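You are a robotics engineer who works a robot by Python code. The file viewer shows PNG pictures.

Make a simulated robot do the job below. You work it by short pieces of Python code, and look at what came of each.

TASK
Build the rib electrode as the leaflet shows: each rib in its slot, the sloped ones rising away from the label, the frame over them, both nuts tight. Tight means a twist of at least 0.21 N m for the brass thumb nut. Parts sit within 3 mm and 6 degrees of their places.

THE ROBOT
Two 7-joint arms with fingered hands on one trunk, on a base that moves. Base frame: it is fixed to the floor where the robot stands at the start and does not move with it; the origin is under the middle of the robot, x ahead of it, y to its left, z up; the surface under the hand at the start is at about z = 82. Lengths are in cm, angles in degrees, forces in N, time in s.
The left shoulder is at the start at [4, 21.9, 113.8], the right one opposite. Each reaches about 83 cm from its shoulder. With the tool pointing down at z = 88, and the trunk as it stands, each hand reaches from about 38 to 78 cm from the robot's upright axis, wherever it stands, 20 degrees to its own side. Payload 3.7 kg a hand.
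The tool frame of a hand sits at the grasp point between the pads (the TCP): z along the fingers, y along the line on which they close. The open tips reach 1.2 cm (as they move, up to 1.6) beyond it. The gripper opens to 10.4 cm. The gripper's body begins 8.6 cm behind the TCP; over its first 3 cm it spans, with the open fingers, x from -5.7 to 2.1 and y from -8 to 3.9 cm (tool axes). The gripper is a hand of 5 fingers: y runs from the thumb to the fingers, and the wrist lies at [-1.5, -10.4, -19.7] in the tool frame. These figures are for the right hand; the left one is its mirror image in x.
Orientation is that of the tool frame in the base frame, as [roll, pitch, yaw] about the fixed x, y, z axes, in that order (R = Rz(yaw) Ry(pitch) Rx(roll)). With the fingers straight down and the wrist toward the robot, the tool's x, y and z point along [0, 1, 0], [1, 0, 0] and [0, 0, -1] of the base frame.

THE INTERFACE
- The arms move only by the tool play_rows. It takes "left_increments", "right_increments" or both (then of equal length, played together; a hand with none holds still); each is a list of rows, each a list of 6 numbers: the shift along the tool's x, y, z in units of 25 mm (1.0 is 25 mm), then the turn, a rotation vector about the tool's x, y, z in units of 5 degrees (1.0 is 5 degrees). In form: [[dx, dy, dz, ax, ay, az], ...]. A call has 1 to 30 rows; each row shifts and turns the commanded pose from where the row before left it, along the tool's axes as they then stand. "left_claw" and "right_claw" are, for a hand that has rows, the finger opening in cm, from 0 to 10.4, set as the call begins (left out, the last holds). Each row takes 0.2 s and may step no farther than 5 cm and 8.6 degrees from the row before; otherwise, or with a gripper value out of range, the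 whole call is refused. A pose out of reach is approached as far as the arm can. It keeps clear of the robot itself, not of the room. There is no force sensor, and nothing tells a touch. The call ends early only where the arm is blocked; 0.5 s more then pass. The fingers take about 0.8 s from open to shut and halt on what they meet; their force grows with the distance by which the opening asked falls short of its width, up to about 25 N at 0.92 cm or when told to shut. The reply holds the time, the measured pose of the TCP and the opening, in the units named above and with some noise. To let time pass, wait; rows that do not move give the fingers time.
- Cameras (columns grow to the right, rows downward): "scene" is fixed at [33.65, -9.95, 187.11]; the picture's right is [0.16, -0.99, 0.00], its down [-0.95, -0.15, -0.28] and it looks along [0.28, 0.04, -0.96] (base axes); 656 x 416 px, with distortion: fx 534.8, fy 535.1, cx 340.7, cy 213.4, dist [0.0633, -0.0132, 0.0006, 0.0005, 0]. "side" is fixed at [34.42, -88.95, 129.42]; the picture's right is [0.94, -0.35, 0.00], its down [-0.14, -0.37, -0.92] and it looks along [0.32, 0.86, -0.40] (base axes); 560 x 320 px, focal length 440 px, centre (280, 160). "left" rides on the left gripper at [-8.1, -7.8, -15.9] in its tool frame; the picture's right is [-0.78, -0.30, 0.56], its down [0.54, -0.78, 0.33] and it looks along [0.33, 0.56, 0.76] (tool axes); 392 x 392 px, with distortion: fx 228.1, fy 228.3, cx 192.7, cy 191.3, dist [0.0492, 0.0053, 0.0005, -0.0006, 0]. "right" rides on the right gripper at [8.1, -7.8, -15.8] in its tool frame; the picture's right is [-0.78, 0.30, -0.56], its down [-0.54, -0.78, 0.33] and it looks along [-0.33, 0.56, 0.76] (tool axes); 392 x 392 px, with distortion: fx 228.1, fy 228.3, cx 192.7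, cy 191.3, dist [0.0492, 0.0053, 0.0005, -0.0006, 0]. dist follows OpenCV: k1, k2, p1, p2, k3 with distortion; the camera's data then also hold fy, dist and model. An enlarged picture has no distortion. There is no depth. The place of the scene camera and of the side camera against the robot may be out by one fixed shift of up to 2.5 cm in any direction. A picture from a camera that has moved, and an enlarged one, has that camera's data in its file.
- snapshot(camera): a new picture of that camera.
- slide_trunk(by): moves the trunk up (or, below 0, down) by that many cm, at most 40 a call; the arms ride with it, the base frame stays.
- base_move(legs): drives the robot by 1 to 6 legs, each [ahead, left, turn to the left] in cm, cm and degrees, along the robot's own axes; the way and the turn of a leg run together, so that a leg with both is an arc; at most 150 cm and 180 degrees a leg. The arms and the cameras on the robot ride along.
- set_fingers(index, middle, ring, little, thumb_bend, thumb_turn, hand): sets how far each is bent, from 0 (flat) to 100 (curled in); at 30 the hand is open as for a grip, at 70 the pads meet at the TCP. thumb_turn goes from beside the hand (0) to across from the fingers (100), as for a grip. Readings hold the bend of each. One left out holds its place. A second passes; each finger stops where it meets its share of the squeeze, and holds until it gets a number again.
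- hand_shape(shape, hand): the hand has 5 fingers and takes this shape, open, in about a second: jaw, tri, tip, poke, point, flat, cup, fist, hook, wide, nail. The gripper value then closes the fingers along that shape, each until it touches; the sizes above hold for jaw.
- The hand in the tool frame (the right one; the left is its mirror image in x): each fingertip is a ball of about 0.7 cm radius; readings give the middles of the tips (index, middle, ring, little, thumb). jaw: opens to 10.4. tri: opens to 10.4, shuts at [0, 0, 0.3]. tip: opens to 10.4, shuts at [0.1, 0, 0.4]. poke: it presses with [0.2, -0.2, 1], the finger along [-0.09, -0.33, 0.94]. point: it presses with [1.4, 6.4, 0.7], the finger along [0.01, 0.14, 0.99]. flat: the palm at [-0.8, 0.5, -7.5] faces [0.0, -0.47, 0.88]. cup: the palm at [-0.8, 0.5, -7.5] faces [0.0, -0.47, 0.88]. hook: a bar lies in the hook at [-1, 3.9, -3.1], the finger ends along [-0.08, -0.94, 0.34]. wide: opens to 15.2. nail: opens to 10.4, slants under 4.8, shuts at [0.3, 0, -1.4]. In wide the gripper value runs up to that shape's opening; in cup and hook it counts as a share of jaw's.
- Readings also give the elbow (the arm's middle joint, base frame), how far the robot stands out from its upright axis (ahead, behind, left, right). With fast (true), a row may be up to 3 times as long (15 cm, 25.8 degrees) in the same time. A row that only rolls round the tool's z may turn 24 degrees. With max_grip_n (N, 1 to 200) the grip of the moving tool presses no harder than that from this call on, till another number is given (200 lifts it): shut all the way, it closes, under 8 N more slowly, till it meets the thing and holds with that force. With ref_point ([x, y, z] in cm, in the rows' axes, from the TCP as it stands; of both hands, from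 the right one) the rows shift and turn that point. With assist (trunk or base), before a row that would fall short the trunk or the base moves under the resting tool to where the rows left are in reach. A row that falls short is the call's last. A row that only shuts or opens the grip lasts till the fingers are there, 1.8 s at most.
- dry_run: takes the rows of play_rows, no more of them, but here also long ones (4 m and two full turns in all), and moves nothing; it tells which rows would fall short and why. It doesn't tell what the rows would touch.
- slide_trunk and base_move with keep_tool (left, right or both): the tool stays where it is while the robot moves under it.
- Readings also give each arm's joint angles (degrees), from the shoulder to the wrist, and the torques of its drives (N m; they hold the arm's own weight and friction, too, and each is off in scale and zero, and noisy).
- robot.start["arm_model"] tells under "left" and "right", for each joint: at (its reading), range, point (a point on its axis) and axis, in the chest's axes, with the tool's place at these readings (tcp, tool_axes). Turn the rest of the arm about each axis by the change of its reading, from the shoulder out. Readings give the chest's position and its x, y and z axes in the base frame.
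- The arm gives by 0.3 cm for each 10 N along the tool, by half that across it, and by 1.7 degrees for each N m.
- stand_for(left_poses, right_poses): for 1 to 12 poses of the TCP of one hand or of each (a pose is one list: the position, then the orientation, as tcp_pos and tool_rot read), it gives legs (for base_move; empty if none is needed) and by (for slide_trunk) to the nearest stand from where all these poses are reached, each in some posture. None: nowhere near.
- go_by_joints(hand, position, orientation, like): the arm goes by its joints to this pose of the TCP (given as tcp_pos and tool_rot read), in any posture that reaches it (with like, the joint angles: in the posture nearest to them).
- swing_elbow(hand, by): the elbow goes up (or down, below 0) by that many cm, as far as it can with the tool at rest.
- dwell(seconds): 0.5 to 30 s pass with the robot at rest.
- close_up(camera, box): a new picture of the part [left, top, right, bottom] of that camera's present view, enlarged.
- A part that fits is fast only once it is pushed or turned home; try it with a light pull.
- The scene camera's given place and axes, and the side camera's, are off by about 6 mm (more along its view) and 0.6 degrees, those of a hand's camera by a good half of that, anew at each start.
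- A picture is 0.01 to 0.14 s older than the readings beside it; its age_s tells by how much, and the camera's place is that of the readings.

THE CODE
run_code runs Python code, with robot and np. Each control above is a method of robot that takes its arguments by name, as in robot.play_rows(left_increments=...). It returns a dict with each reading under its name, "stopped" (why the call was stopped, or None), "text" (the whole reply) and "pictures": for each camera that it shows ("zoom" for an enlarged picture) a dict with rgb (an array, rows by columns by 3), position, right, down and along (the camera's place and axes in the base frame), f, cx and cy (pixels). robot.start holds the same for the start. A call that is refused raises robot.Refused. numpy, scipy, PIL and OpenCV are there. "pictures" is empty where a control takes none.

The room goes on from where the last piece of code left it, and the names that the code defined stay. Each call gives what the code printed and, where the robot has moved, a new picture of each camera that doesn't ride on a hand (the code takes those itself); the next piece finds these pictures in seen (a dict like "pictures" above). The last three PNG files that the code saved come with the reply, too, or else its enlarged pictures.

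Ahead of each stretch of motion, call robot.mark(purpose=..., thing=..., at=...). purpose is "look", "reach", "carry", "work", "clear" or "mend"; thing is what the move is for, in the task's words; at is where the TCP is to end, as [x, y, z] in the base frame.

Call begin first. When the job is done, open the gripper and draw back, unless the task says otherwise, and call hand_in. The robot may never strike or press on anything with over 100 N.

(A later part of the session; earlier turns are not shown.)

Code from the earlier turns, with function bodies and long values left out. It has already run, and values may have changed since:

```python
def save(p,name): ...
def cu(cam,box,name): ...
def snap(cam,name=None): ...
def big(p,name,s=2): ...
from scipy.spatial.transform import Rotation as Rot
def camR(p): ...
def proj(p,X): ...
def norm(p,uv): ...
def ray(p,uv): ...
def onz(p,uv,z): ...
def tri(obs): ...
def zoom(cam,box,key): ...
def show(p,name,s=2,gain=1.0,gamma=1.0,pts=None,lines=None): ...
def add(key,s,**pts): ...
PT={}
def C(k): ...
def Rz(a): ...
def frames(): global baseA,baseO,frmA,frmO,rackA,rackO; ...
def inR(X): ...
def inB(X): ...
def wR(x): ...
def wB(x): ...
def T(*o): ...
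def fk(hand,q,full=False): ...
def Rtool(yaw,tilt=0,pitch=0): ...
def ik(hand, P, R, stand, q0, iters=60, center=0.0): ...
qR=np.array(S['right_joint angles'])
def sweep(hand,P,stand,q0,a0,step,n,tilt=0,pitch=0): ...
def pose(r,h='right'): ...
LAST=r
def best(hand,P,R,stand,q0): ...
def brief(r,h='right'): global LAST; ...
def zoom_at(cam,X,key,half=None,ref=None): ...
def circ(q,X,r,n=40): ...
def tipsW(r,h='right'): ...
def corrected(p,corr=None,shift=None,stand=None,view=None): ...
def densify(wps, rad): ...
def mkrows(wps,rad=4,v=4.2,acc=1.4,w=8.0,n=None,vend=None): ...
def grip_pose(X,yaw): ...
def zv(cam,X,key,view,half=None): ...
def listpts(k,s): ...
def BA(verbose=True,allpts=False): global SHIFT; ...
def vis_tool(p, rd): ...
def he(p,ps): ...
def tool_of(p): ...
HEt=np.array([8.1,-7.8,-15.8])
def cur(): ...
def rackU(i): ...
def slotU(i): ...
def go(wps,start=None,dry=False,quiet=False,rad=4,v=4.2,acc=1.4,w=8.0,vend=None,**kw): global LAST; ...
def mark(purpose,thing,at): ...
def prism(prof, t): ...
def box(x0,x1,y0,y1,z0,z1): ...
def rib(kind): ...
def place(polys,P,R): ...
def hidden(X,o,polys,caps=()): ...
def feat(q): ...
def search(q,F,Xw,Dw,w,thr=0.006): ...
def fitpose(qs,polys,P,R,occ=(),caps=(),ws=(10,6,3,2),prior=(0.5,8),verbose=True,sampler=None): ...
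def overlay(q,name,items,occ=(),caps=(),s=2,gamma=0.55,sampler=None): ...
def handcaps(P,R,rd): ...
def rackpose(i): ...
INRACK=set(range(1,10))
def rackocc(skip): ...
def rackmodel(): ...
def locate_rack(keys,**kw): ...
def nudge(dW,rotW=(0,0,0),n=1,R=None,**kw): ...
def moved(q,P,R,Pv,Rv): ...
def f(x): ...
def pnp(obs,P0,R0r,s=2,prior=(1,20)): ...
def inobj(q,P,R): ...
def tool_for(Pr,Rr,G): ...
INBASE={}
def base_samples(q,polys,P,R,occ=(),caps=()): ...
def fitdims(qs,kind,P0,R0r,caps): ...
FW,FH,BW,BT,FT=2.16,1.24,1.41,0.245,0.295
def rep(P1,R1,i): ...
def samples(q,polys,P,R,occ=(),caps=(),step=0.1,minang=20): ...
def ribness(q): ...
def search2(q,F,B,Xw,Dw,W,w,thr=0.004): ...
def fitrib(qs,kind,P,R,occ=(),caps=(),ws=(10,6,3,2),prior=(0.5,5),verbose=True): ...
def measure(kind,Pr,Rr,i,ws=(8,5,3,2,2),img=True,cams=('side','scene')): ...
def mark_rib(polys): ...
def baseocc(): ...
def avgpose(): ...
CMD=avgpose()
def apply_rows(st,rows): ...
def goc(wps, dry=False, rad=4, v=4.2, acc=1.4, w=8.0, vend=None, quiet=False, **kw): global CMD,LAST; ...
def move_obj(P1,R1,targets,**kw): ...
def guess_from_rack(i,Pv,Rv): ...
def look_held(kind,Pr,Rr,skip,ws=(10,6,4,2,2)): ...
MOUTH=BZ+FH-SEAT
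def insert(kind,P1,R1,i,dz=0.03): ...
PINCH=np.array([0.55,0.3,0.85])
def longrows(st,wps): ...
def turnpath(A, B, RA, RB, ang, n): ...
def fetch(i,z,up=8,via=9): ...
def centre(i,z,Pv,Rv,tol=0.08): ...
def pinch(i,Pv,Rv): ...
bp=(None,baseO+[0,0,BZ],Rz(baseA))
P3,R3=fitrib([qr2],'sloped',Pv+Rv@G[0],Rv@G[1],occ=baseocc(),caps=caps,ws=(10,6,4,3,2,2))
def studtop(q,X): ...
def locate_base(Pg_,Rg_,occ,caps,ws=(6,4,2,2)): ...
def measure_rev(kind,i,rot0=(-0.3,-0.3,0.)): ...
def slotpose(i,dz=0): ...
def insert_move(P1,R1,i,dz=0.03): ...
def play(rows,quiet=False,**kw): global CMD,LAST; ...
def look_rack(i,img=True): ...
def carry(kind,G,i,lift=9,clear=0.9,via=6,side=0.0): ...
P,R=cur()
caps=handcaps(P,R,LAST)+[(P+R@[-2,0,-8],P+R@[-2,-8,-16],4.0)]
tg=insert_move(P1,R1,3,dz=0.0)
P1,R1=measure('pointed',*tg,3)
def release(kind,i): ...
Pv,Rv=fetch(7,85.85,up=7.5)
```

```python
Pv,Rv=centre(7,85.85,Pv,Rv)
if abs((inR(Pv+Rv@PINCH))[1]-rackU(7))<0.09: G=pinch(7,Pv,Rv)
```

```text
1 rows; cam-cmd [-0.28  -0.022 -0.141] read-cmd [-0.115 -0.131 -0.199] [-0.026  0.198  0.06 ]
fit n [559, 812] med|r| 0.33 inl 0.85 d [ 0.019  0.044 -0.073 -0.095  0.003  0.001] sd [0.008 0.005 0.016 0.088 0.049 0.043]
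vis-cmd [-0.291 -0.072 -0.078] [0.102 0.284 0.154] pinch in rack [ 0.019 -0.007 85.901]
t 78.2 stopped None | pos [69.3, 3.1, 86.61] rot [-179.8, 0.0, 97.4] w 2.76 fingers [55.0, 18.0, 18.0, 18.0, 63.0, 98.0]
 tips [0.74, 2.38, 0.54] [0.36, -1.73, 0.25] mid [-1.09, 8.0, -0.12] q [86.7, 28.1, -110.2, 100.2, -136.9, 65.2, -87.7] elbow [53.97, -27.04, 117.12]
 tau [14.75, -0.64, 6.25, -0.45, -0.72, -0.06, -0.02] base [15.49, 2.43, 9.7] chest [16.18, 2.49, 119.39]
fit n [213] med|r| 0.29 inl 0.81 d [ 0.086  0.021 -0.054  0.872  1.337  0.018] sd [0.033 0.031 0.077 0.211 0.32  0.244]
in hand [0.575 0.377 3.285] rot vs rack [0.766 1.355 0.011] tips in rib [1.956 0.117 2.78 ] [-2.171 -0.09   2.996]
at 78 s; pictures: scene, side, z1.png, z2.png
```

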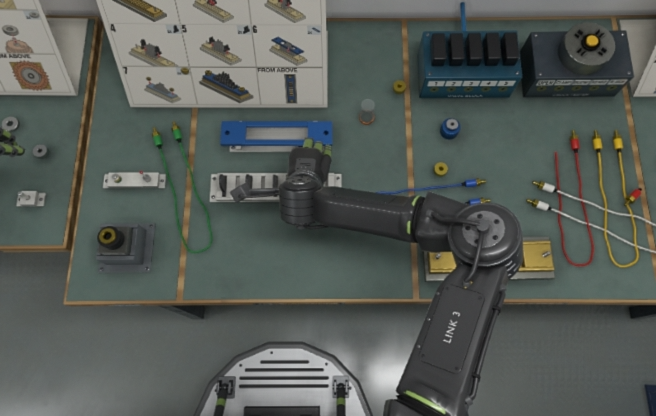

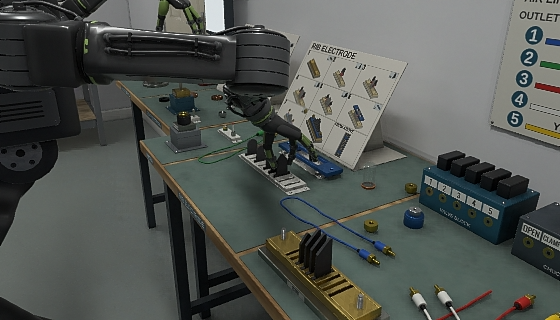

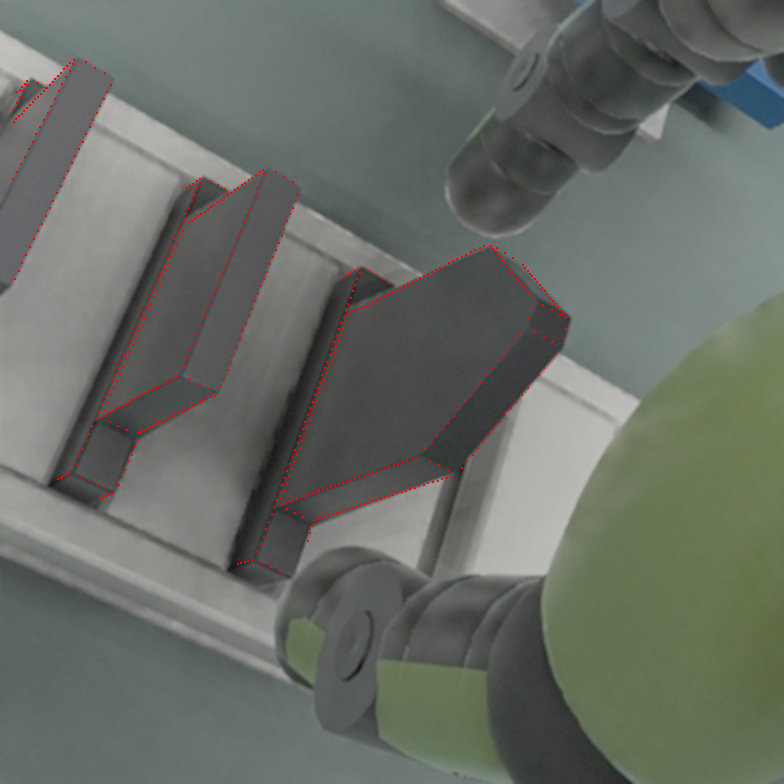

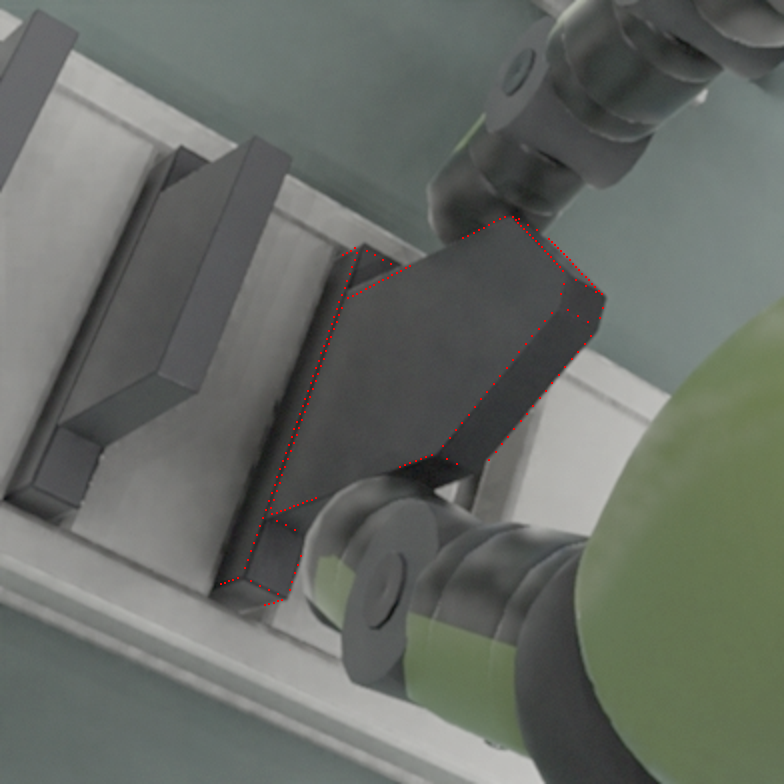

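```python
INRACK.discard(7)
tg=carry('pointed',G,7,lift=10.5,via=8,side=-0.05)
P1,R1=measure('pointed',*tg,7,ws=(16,12,8,5,3,2,2))
P,R=cur(); q=zv('right',[P+R@[0.5,0.3,3]],'b_right','bx',55); overlay(q,'z2.png',[(rib('pointed'),P1,R1),bp],occ=baseocc()[1:]+place(rib('pointed'),P1,R1),caps=handcaps(P,R,LAST),gamma=0.6)
```

```text
t 82.9 stopped None | pos [61.17, -38.87, 90.39] rot [179.1, 0.8, 98.9] w 2.46 fingers [57.0, 18.0, 18.0, 18.0, 63.0, 98.0]
 tips [0.68, 2.27, 0.49] [0.46, -1.61, 0.3] mid [-1.09, 8.0, -0.12] q [102.2, 103.1, -119.3, 112.8, -112.7, 38.7, -160.3] elbow [23.62, -50.19, 118.07]
 tau [3.56, -3.99, 6.42, 0.35, -0.25, -0.75, -0.01] base [15.49, 2.43, 9.7] chest [15.83, 2.34, 120.02]
19 rows; cam-cmd [ 0.112 -0.026  0.057] read-cmd [ 0.213 -0.091 -0.003] [-0.151  0.182  0.145]
fit n [77, 5] med|r| 0.38 inl 0.83 d [-0.21  -0.22   0.019 -7.043 -0.214 -3.98   0.01 ] sd [0.077 0.055 0.056 0.705 0.98  1.971]
rib vs seat (v,u,z) [-0.23  -0.27   2.049] rot [-7.043 -0.214 -3.98 ] | foot bottom vs slot mouth [-0.23  -0.422  0.928]
at 83 s; pictures: scene, side, z1.png, z2.png
```

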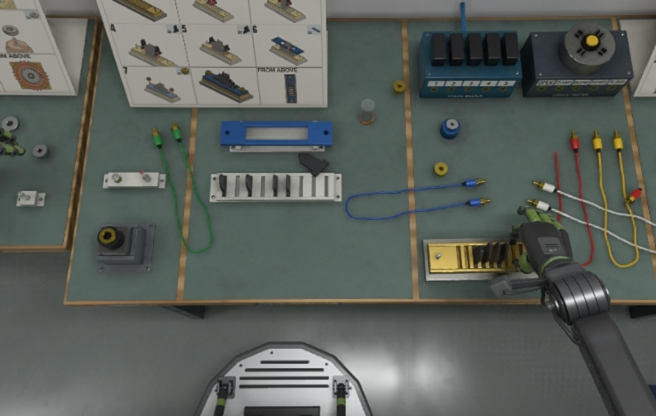

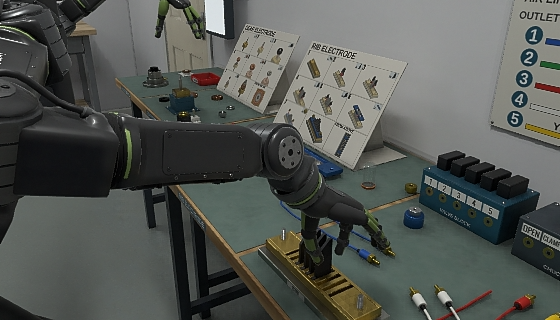

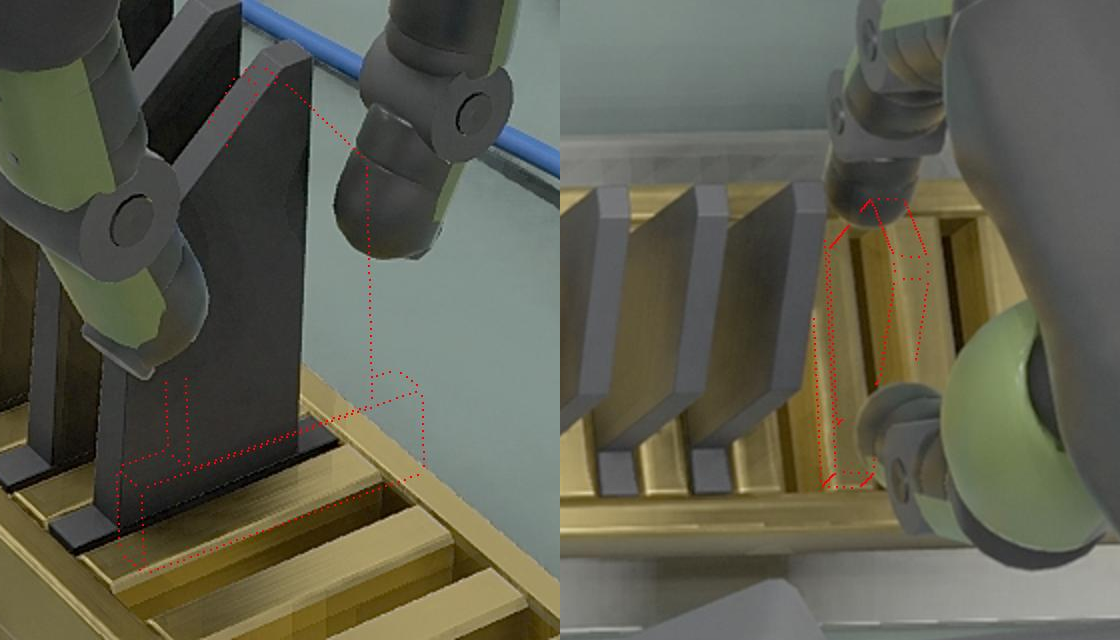

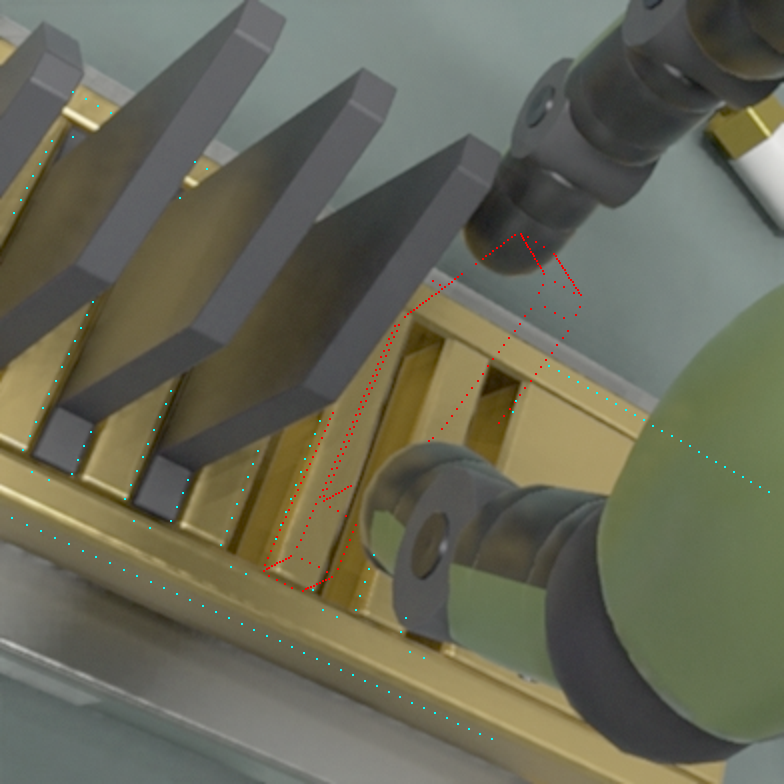

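```python
show(zoom('scene',[265,130,365,194],'d_c'),'z1.png',gamma=0.6)
X=onz(C('d_c'),(328,215),82.3); print(X,inR(X))
q=zv('left',[X],'d_l','g1l',33); show(q,'z2.png',gamma=0.55,s=3)
q=zv('side',[X],'d_s','',40); show(q,'z3.png',gamma=0.55)
```

```text
[75.081  1.9   82.3  ] [ 5.342 -8.003 82.3  ]
at 83 s; pictures: z1.png, z2.png, z3.png
```

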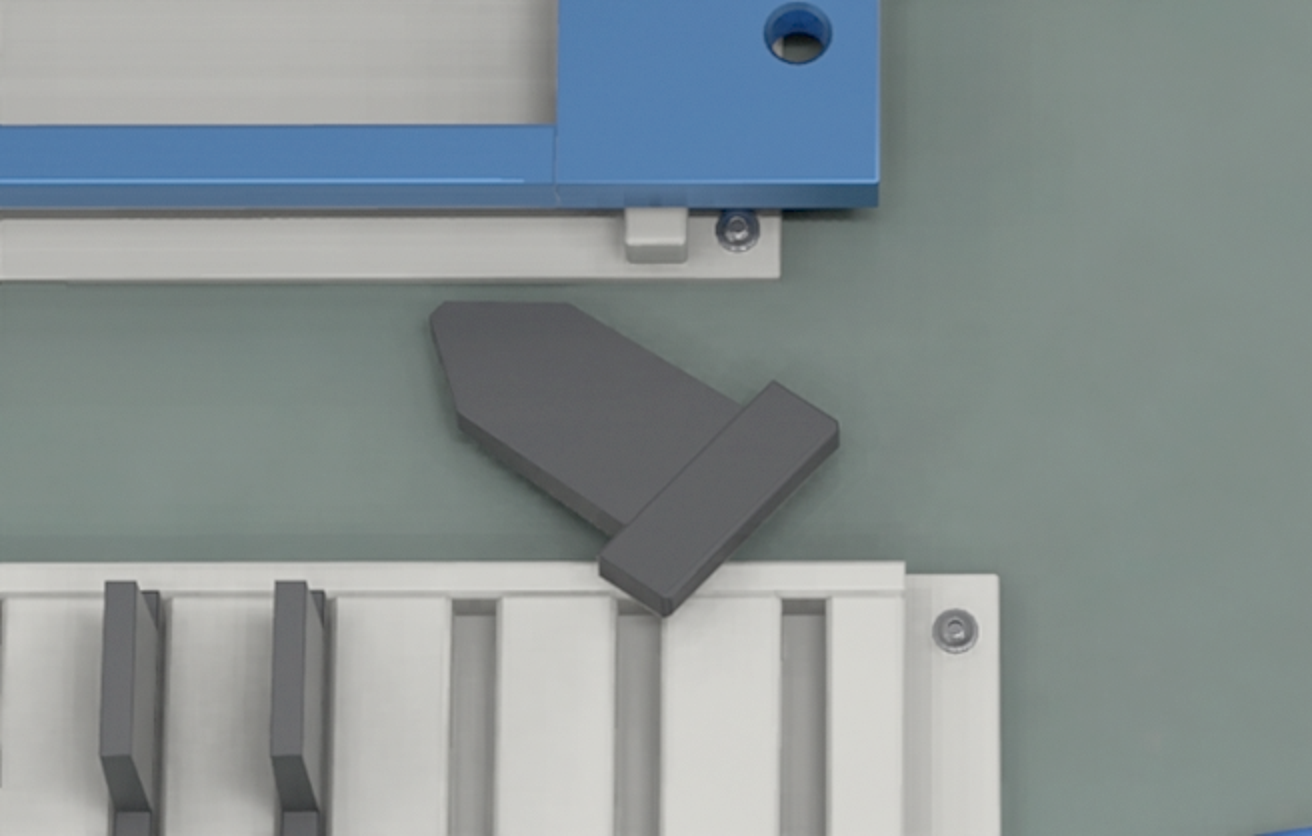

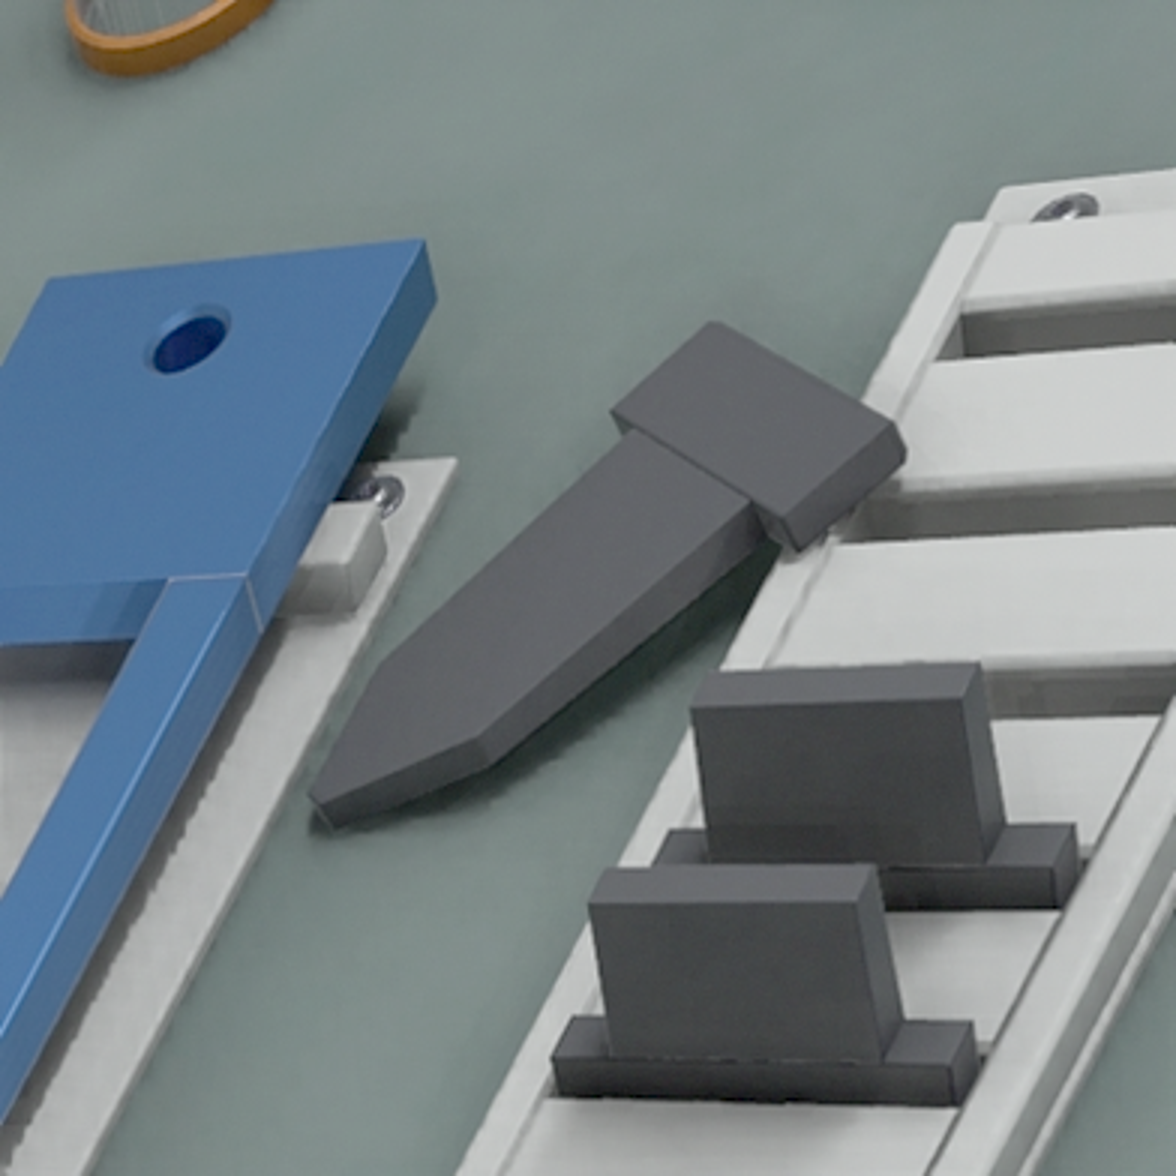

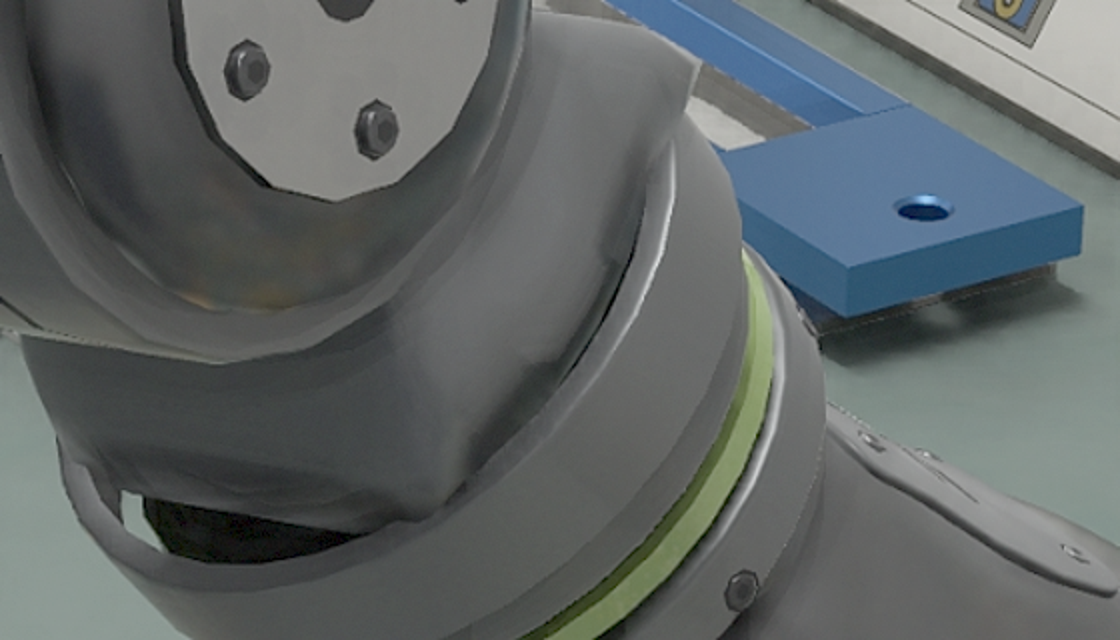

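```python
def box(x0,x1,y0,y1,z0,z1):
    x0,x1,y0,y1,z0,z1=map(float,(x0,x1,y0,y1,z0,z1))
    b=prism([(x0,z0),(x1,z0),(x1,z1),(x0,z1)],(y1-y0)/2); c=(y0+y1)/2; b['V']=b['V']+[0,c,0]; b['N'][:,3]+=b['N'][:,1]*c; return b
qc,ql=C('d_c'),C('d_l')
up=Rz(rackA)@np.array([np.cos(np.radians(55)),np.sin(np.radians(55)),0]); xx=np.cross([0,0,-1],up); Rg0=np.array([xx,np.cross(up,xx),up]).T
print(Rg0)
s_=np.sign(Rg0[2,1])
ob=[(qc,(773,381),[FW,s_*FT,0]),(qc,(838,421),[FW,s_*FT,-FH]),(qc,(669,601),[-FW,s_*FT,-FH]),(qc,(600,559),[-FW,s_*FT,0]),(qc,(570,303),[BW,s_*BT,3.54]),(qc,(457,410),[-BW,s_*BT,3.54]),(qc,(445,301),[0.17,s_*BT,5.06]),(qc,(429,318),[-0.17,s_*BT,5.06])]
ob+=[(ql,np.array(uv)*2/3,X) for uv,X in [((610,411),[FW,s_*FT,0]),((714,319),[FW,s_*FT,-FH]),((893,419),[-FW,s_*FT,-FH]),((784,517),[-FW,s_*FT,0]),((482,735),[-BW,s_*BT,3.54]),((320,806),[-0.17,s_*BT,5.06])]]
Pd,Rd=pnp(ob,wR([4.3,-8.3,82.7]),Rg0,prior=(3,60))
Pd,Rd=fitpose([qc,ql],rib('pointed'),Pd,Rd,occ=rackocc(0)[1:],ws=(3,2,2))
print(inR(Pd)); print(Rz(rackA).T@Rd)
for n,X in dict(ff=[FW,-s_*FT,0],ffb=[FW,-s_*FT,-FH],fn=[-FW,-s_*FT,0],fnb=[-FW,-s_*FT,-FH],shf=[BW,-s_*BT,3.54],shn=[-BW,-s_*BT,3.54],tip=[0.17,-s_*BT,5.06]).items(): print(n,inR(Pd+Rd@X))
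for n in('fFR','fBR','fFL','hR'): print(n,inR(PT[n]))
for n,a,b in [('blockNL',(626,246),(352,570)),('blockNR',(686,246),(378,505)),('plateNR',(780,275),(458,458)),('frameBotNR',(879,206),(437,299)),('railBR',(904,562),(955,223))]:
    X,e=tri([(qc,np.array(a)/2),(ql,np.array(b)/3)]); print(n,inR(X),e)
overlay(qc,'z1.png',[(rib('pointed'),Pd,Rd)]); 
```

```text
[[ 0.905  0.     0.425]
 [-0.425  0.     0.905]
 [ 0.    -1.     0.   ]]
pnp res [-0.2  0.5 -1.9  0.2 -2.8 -0.5  0.7  0.1 -0.2 -0.2  0.   3.   0.8  1.7  2.  -0.  -0.7 -1.3 -4.   2.1 -2.2  3.7  0.3 -0.5 -0.5 -1.3  1.4 -5. ]
fit n [277, 290] med|r| 0.48 inl 0.71 d [ 0.069  0.045 -0.025 -1.059  0.151 -0.022] sd [0.009 0.012 0.006 0.269 0.193 0.247]
[ 4.13  -8.618 83.187]
[[ 0.766 -0.245  0.595]
 [-0.614 -0.002  0.789]
 [-0.192 -0.97  -0.152]]
ff [ 5.711 -9.944 82.486]
ffb [  4.974 -10.923  82.674]
fn [ 2.404 -7.292 83.315]
fnb [ 1.666 -8.271 83.503]
shf [ 7.255 -6.689 82.142]
shn [ 5.096 -4.958 82.683]
tip [ 7.21  -4.728 82.149]
fFR [  8.901 -11.576  83.946]
fBR [ 14.044 -11.56   83.942]
fFL [ 8.914 11.541 83.947]
hR [ 11.468 -10.29   84.006]
blockNL [ 8.081 -7.545 83.181] [0.054, 0.054]
blockNR [ 8.112 -8.494 83.223] [0.006, 0.006]
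plateNR [ 7.923 -9.981 82.401] [0.041, 0.041]
frameBotNR [  8.714 -11.576  83.37 ] [0.023, 0.023]
railBR [  2.642 -11.965  83.375] [0.03, 0.03]
at 83 s; pictures: z1.png
```

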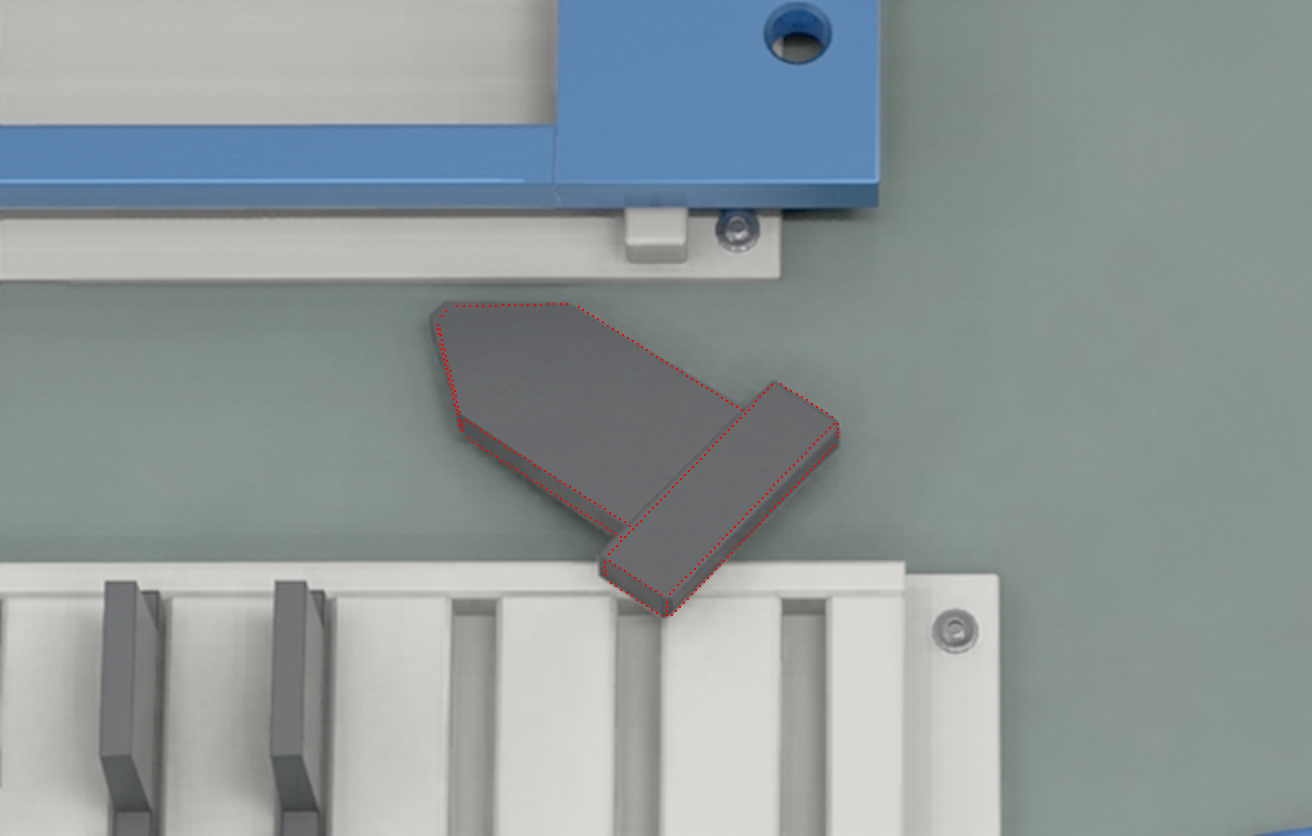

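```python
ql=C('d_l')
lm=[((190,340),PT['hR']),((424,239),PT['fFR']),((1000,187),PT['pBR']),((602,868),wR([BW,-BT,85.95])),((876,863),wR([-BW,-BT,85.95])),((708,671),wR([BW,rackU(6)-BT,85.95])),((979,662),wR([-BW,rackU(6)-BT,85.95])),((955,223),wR([2.88,-11.97,82.92]))]
Pl,Rl=pnp([(ql,uv,X-Pd) for uv,X in lm],Pd,np.eye(3),s=3,prior=(1,0.3)); print(Pl-Pd)
ql2=moved(ql,Pl,Rl,Pd,np.eye(3))
ob2=[(q if q is qc else ql2,uv,X) for q,uv,X in ob]
Pd,Rd=pnp(ob2,Pd,Rd,prior=(3,60)); Pd,Rd=fitpose([qc,ql2],rib('pointed'),Pd,Rd,occ=rackocc(0)[1:],ws=(3,2,2))
print(inR(Pd)); print(Rz(rackA).T@Rd)
for n,X in dict(ff=[FW,FT,0],fn=[-FW,FT,0],shf=[BW,BT,3.54],tip=[0.17,BT,5.06]).items(): print(n,inR(Pd+Rd@X))
# stage 1: thumb on the left slope, index in the far notch
Ti=np.array([0.6,2.62,0.8]); Tt=np.array([0.42,-2.55,0.87])
def pinch_pose(Xt,Xi,down,Tt,Ti):
    def fr(a,b,d):
        y=(b-a)/np.linalg.norm(b-a); z=d-y*(d@y); z/=np.linalg.norm(z); return np.array([np.cross(y,z),y,z]).T
    R=fr(Xt,Xi,down)@fr(Tt,Ti,np.array([0,0,1.])).T; return (Xt+Xi)/2-R@(Tt+Ti)/2,R
Xi=Pd+Rd@[2.06,-0.17,0.72]; Xt=Pd+Rd@[-1.65,-0.08,4.37]; print(inR(Xi),inR(Xt),np.linalg.norm(Xi-Xt))
P1s,R1s=pinch_pose(Xt,Xi,Rd[:,1],Tt,Ti); G1=(R1s.T@(Pd-P1s),R1s.T@Rd)
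t=np.array(LAST['right_fingertips'])[1:4]+[0,0,0.5]; print('idle ends',[inR(P1s+R1s@a) for a in t],'cam',inR(P1s+R1s@HEt))
Rflat=Rz(rackA)@np.array([[1,0,0],[0,0,-1],[0,1,0.]]).T; print(np.linalg.det(Rflat),Rflat)
Pn_=PT['nutN']+[0,0,BT]-Rflat@[0,0,1.45]
P1p,R1p=tool_for(Pn_,Rflat,G1)
al=np.radians(50); dn=Rflat@[0,np.cos(al),-np.sin(al)]
P2s,R2s=pinch_pose(Pn_+Rflat@[-2.11,0,2.6],Pn_+Rflat@[2.06,0,2.6],dn,np.array([0.45,-1.7,0.87]),np.array([0.63,2.4,0.85]))
G2=(R2s.T@(Pn_-P2s),R2s.T@Rflat); P2p,R2p=tool_for(*slotpose(7),G2)
def sub(a,b,n): return [(a[0]+(b[0]-a[0])*t,a[1]@Rot.from_rotvec(Rot.from_matrix(a[1].T@b[1]).as_rotvec()*t).as_matrix()) for t in np.linspace(0,1,n+1)[1:]]
U=lambda p,z:(p[0]+[0,0,z],p[1])
a=U(CMD,7); path=[a]+sub(a,U((P1s,R1s),8),5)+[(P1s,R1s),U((P1s,R1s),6)]+sub(U((P1s,R1s),6),U((P1p,R1p),4),4)+[(P1p,R1p),U((P1p,R1p),4)]+sub(U((P1p,R1p),4),U((P2s,R2s),4),4)+[(P2s,R2s),U((P2s,R2s),6)]+sub(U((P2s,R2s),6),U((P2p,R2p),9),6)+[(P2p,R2p)]
print(len(path),robot.dry_run(right_increments=longrows(CMD,path))['text'])
```

```text
pnp res [-0.8 -0.6  0.3  0.1  1.  -0.4  1.4 -0.4 -0.7  0.4  0.1  0.2  0.1 -0.3 -1.8  2. ]
[-0.096 -0.169  0.216]
pnp res [-0.6  0.2 -2.4 -0.2 -3.1 -1.3  0.5 -0.6 -0.3 -0.5  0.1  2.4  0.9  1.3  2.2 -0.4  0.5 -0.6 -2.9  2.8 -1.5  4.2  1.  -0.   0.5 -1.   2.6 -4.8]
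fit n [263, 287] med|r| 0.43 inl 0.75 d [ 0.026 -0.02  -0.    -0.857  0.161 -0.315] sd [0.01  0.015 0.006 0.313 0.211 0.26 ]
[ 4.292 -8.548 82.885]
[[ 0.766 -0.238  0.596]
 [-0.614 -0.001  0.789]
 [-0.188 -0.971 -0.147]]
ff [ 5.877 -9.875 82.193]
fn [ 2.566 -7.221 83.004]
shf [ 7.425 -6.621 81.862]
tip [ 7.381 -4.659 81.872]
[ 6.341 -9.245 82.557] [ 5.652 -4.086 82.63 ] 5.205256958114559
idle ends [array([  5.318, -14.746,  83.264]), array([  3.588, -14.588,  84.202]), array([  2.258, -13.585,  86.531])] cam [16.542  1.942 97.1  ]
1.0 [[ 0.985  0.    -0.171]
 [ 0.171  0.     0.985]
 [ 0.    -1.     0.   ]]
27 right hand would fall short: row 6, 7, 8, 25, 26, 27 (row 6: the arm is stretched; short by 0.7 cm and 1.0 degrees; another posture of the arm reaches the last pose; with assist the robot looks for a place from which the rows are in reach)
right fingertips at the last pose, as now bent (base frame): [[63.4, -38.0, 88.0], [69.3, -38.8, 87.1], [69.2, -40.6, 86.3], [68.5, -43.3, 86.7], [59.6, -39.0, 88.1]]
at 83 s; pictures: scene, side
```

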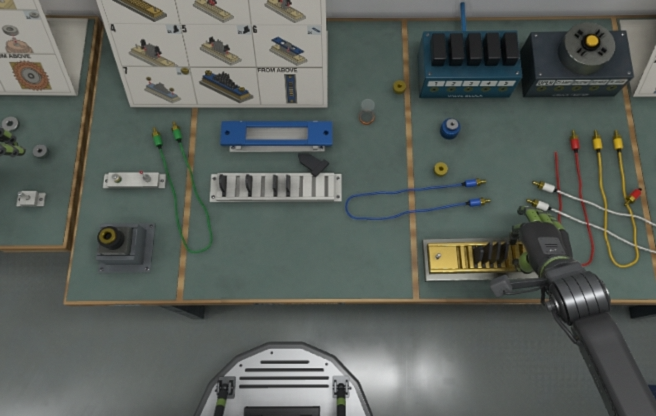

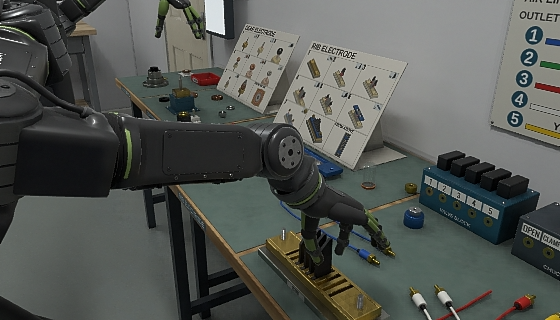

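```python
def rotY(R,a): return R@Rot.from_euler('y',a,degrees=True).as_matrix()
for lean in (6,0,-5):
    dn=Rz(rackA)@[-np.sin(np.radians(lean)),0,-np.cos(np.radians(lean))]
    Ps,Rs=pinch_pose(Xt,Xi,dn,Tt,Ti); a=U(CMD,7)
    print(lean,robot.dry_run(right_increments=longrows(CMD,[a]+sub(a,U((Ps,Rs),8),8)+[(Ps,Rs)]))['text'].split('\n')[0],[inR(Ps+Rs@x) for x in t[:2]])
stand=(15.6,2.4,9.8,119.8); qnow=np.array(LAST['right_joint angles'])
for al_ in (70,60,55,50,45):
    al=np.radians(al_); dn=Rflat@[0,np.cos(al),-np.sin(al)]
    P2s,R2s=pinch_pose(Pn_+Rflat@[-2.11,0,2.6],Pn_+Rflat@[2.06,0,2.6],dn,np.array([0.45,-1.7,0.87]),np.array([0.63,2.4,0.85]))
    G2=(R2s.T@(Pn_-P2s),R2s.T@Rflat); P2p,R2p=tool_for(*slotpose(7),G2)
    a=U(CMD,7); path=[a]+sub(a,U((P2s,R2s),6),6)+[(P2s,R2s),U((P2s,R2s),6)]+sub(U((P2s,R2s),6),U((P2p,R2p),9),12)+[(P2p,R2p)]
    print(al_,robot.dry_run(right_increments=longrows(CMD,path))['text'].split('\n')[0],'cam',inR(P2s+R2s@HEt))
    for q0 in (qnow,qR,np.array([55,100,-80,115,-100,10,-160.]),np.array([60,60,-40,110,-116,40,-120.])):
        print('   ',best('right',P2p,R2p,stand,q0))
```

```text
6 every row is in reach [array([  5.229, -14.755,  83.023]), array([  3.389, -14.608,  83.725])]
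0 every row is in reach [array([  5.183, -14.758,  82.831]), array([  3.281, -14.617,  83.342])]
-5 every row is in reach [array([  5.16 , -14.759,  82.667]), array([  3.221, -14.62 ,  83.015])]
70 right hand would fall short: row 21, 22 (row 21: joint 7 at its end (1 is at the shoulder); short by 2.0 cm and 8.0 degrees; another posture of the arm reaches the last pose; with assist the robot looks for a place from which the rows are in reach) cam [ -4.212 -14.404  82.163]
    (array([ 124.07 ,  105.251, -138.561,  102.769,  -89.958,   40.727, -172.   ]), np.float64(2.438393156128785), np.float64(1.7053025658242404e-13), 7)
    (array([ 124.066,  105.249, -138.558,  102.769,  -89.957,   40.726, -172.   ]), np.float64(2.4383933904434203), np.float64(2.842170943040401e-14), 7)
    (array([ 124.068,  105.25 , -138.559,  102.769,  -89.958,   40.726, -172.   ]), np.float64(2.4383932766833523), np.float64(2.842170943040401e-14), 7)
    (array([ 124.069,  105.25 , -138.56 ,  102.769,  -89.958,   40.727, -172.   ]), np.float64(2.4383932140267652), np.float64(2.842170943040401e-14), 7)
60 right hand would fall short: row 20, 21, 22 (row 20: joint 7 at its end (1 is at the shoulder); short by 2.1 cm and 8.0 degrees; another posture of the arm reaches the last pose; with assist the robot looks for a place from which the rows are in reach) cam [ -4.212 -14.384  85.384]
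    (array([ 142.149,  113.039, -147.   ,   99.541,  -88.724,   51.57 , -172.   ]), np.float64(4.092644665132376), np.float64(2.842170943040401e-14), 7)
    (array([ 142.149,  113.039, -147.   ,   99.541,  -88.724,   51.569, -172.   ]), np.float64(4.092644666147444), np.float64(2.842170943040401e-14), 7)
    (array([ 142.149,  113.039, -147.   ,   99.541,  -88.724,   51.57 , -172.   ]), np.float64(4.092644665541282), np.float64(2.842170943040401e-14), 7)
    (array([ 142.148,  113.038, -147.   ,   99.541,  -88.723,   51.569, -172.   ]), np.float64(4.092644667518937), np.float64(2.842170943040401e-14), 7)
55 right hand would fall short: row 19, 20, 21, 22 (row 19: joint 7 at its end (1 is at the shoulder); short by 1.0 cm and 4.0 degrees; another posture of the arm reaches the last pose; with assist the robot looks for a place from which the rows are in reach) cam [ -4.212 -14.585  86.983]
    (array([ 150.117,  119.561, -147.   ,   97.839,  -89.886,   59.7  , -172.   ]), np.float64(4.803096952840788), np.float64(2.842170943040401e-14), 7)
    (array([ 150.116,  119.561, -147.   ,   97.84 ,  -89.887,   59.7  , -172.   ]), np.float64(4.803096971431561), np.float64(2.842170943040401e-14), 7)
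    (array([ 150.116,  119.56 , -147.   ,   97.839,  -89.885,   59.699, -172.   ]), np.float64(4.803096965411171), np.float64(2.842170943040401e-14), 7)
    (array([ 150.117,  119.561, -147.   ,   97.84 ,  -89.887,   59.7  , -172.   ]), np.float64(4.803096967226336), np.float64(2.842170943040401e-14), 7)
50 right hand would fall short: row 19, 20, 21, 22 (row 19: joint 7 at its end (1 is at the shoulder); short by 2.0 cm and 8.0 degrees; another posture of the arm reaches the last pose; with assist the robot looks for a place from which the rows are in reach) cam [ -4.212 -14.924  88.559]
    (array([ 159.437,  125.952, -147.   ,   94.383,  -91.789,   69.143, -172.   ]), np.float64(5.348882066594812), np.float64(2.842170943040401e-14), 7)
    (array([ 159.438,  125.952, -147.   ,   94.383,  -91.79 ,   69.144, -172.   ]), np.float64(5.348882049926145), np.float64(2.842170943040401e-14), 7)
    (array([ 159.44 ,  125.953, -147.   ,   94.383,  -91.792,   69.146, -172.   ]), np.float64(5.348882008899254), np.float64(2.842170943040401e-14), 7)
    (array([ 159.439,  125.953, -147.   ,   94.382,  -91.791,   69.146, -172.   ]), np.float64(5.348882008033671), np.float64(2.842170943040401e-14), 7)
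45 right hand would fall short: row 18, 19, 20, 21, 22 (row 18: joint 3, 7 at its end (1 is at the shoulder); short by 0.8 cm and 3.0 degrees; another posture of the arm reaches the last pose; with assist the robot looks for a place from which the rows are in reach) cam [ -4.212 -15.399  90.099]
    (array([ 164.318,  128.773, -147.   ,   90.642,  -90.863,   74.091, -172.   ]), np.float64(5.781348912862682), np.float64(2.842170943040401e-14), 7)
    (array([ 164.32 ,  128.774, -147.   ,   90.642,  -90.865,   74.092, -172.   ]), np.float64(5.781348840405015), np.float64(2.842170943040401e-14), 7)
    (array([ 164.319,  128.773, -147.   ,   90.642,  -90.863,   74.092, -172.   ]), np.float64(5.781348873509117), np.float64(2.842170943040401e-14), 7)
    (array([ 164.318,  128.773, -147.   ,   90.642,  -90.863,   74.09 , -172.   ]), np.float64(5.781348939485786), np.float64(2.842170943040401e-14), 7)
at 83 s; pictures: scene, side
```

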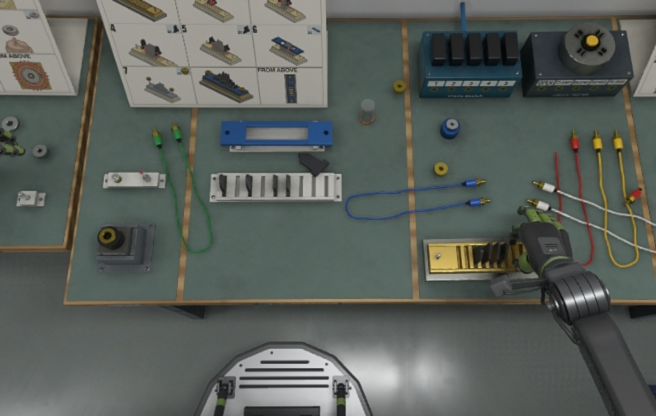

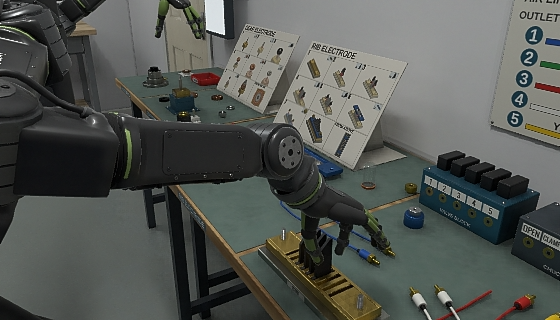

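```python
lean=4; dn=Rz(rackA)@[-np.sin(np.radians(lean)),0,-np.cos(np.radians(lean))]
P1s,R1s=pinch_pose(Xt,Xi,dn,Tt,Ti); G1=(R1s.T@(Pd-P1s),R1s.T@Rd)
mark('mend','fallen pointed rib',P1s)
r=robot.set_fingers(index=49,thumb_bend=51,thumb_turn=97,hand='right'); brief(r)
OFFR=np.array([-0.2,0.0,0.0])
r=goc([U(CMD,8),(P1s-OFFR+[0,0,12],R1s),(P1s-OFFR+[0,0,2.6],R1s)],rad=3,vend=0.8,max_grip_n=12)
P,R=cur()
q=zv('right',[Pd+Rd@[0,0,2]],'d_r','dx',55); overlay(q,'z1.png',[(rib('pointed'),Pd,Rd)],caps=handcaps(P,R,LAST))
q=zv('right',[Pd+Rd@[0,0,2]],'d_r2','dx',130); show(q,'z2.png',s=3,gamma=0.7,pts=proj(q,list(PT.values()))); listpts('d_r2',3)
```

```text
t 84.2 stopped None | pos [61.17, -38.86, 90.39] rot [179.1, 0.8, 99.0] w 5.31 fingers [50.0, 18.0, 18.0, 18.0, 58.0, 97.0]
 tips [0.64, 3.29, 0.36] [0.41, -3.48, 0.47] mid [-1.09, 8.0, -0.12] q [102.1, 103.1, -119.3, 112.8, -112.7, 38.7, -160.3] elbow [23.62, -50.19, 118.07]
 tau [4.05, -3.62, 6.6, 0.35, -0.17, -0.81, -0.02] base [15.49, 2.43, 9.7] chest [15.83, 2.34, 120.02]
t 88.9 stopped None | pos [75.15, 3.32, 85.86] rot [-178.6, 4.3, 16.0] w 5.36 fingers [49.0, 18.0, 18.0, 18.0, 58.0, 97.0]
 tips [0.67, 3.44, 0.39] [0.41, -3.44, 0.43] mid [-1.09, 8.0, -0.12] q [78.9, -6.5, -101.5, 33.4, -114.4, 99.1, -55.4] elbow [52.75, -8.07, 113.43]
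 tau [17.87, -1.4, 2.53, -0.99, -0.52, 0.5, -0.01] base [15.49, 2.43, 9.7] chest [16.0, 2.7, 119.89]
18 rows; cam-cmd [-0.07   0.296 -0.14 ] read-cmd [-0.11   0.097 -0.203] [-0.119  0.26   0.506]
d_r2 {'fBR': [408.0, 150.0], 'fFR': [594.0, 320.0], 'hR': [476.0, 278.0], 'nutN': [962.0, 2.0], 'pBR': [751.0, 448.0], 'pFR': [894.0, 582.0], 'sBR': [772.0, 490.0], 'sFR': [871.0, 580.0]}
at 89 s; pictures: scene, side, z1.png, z2.png
```

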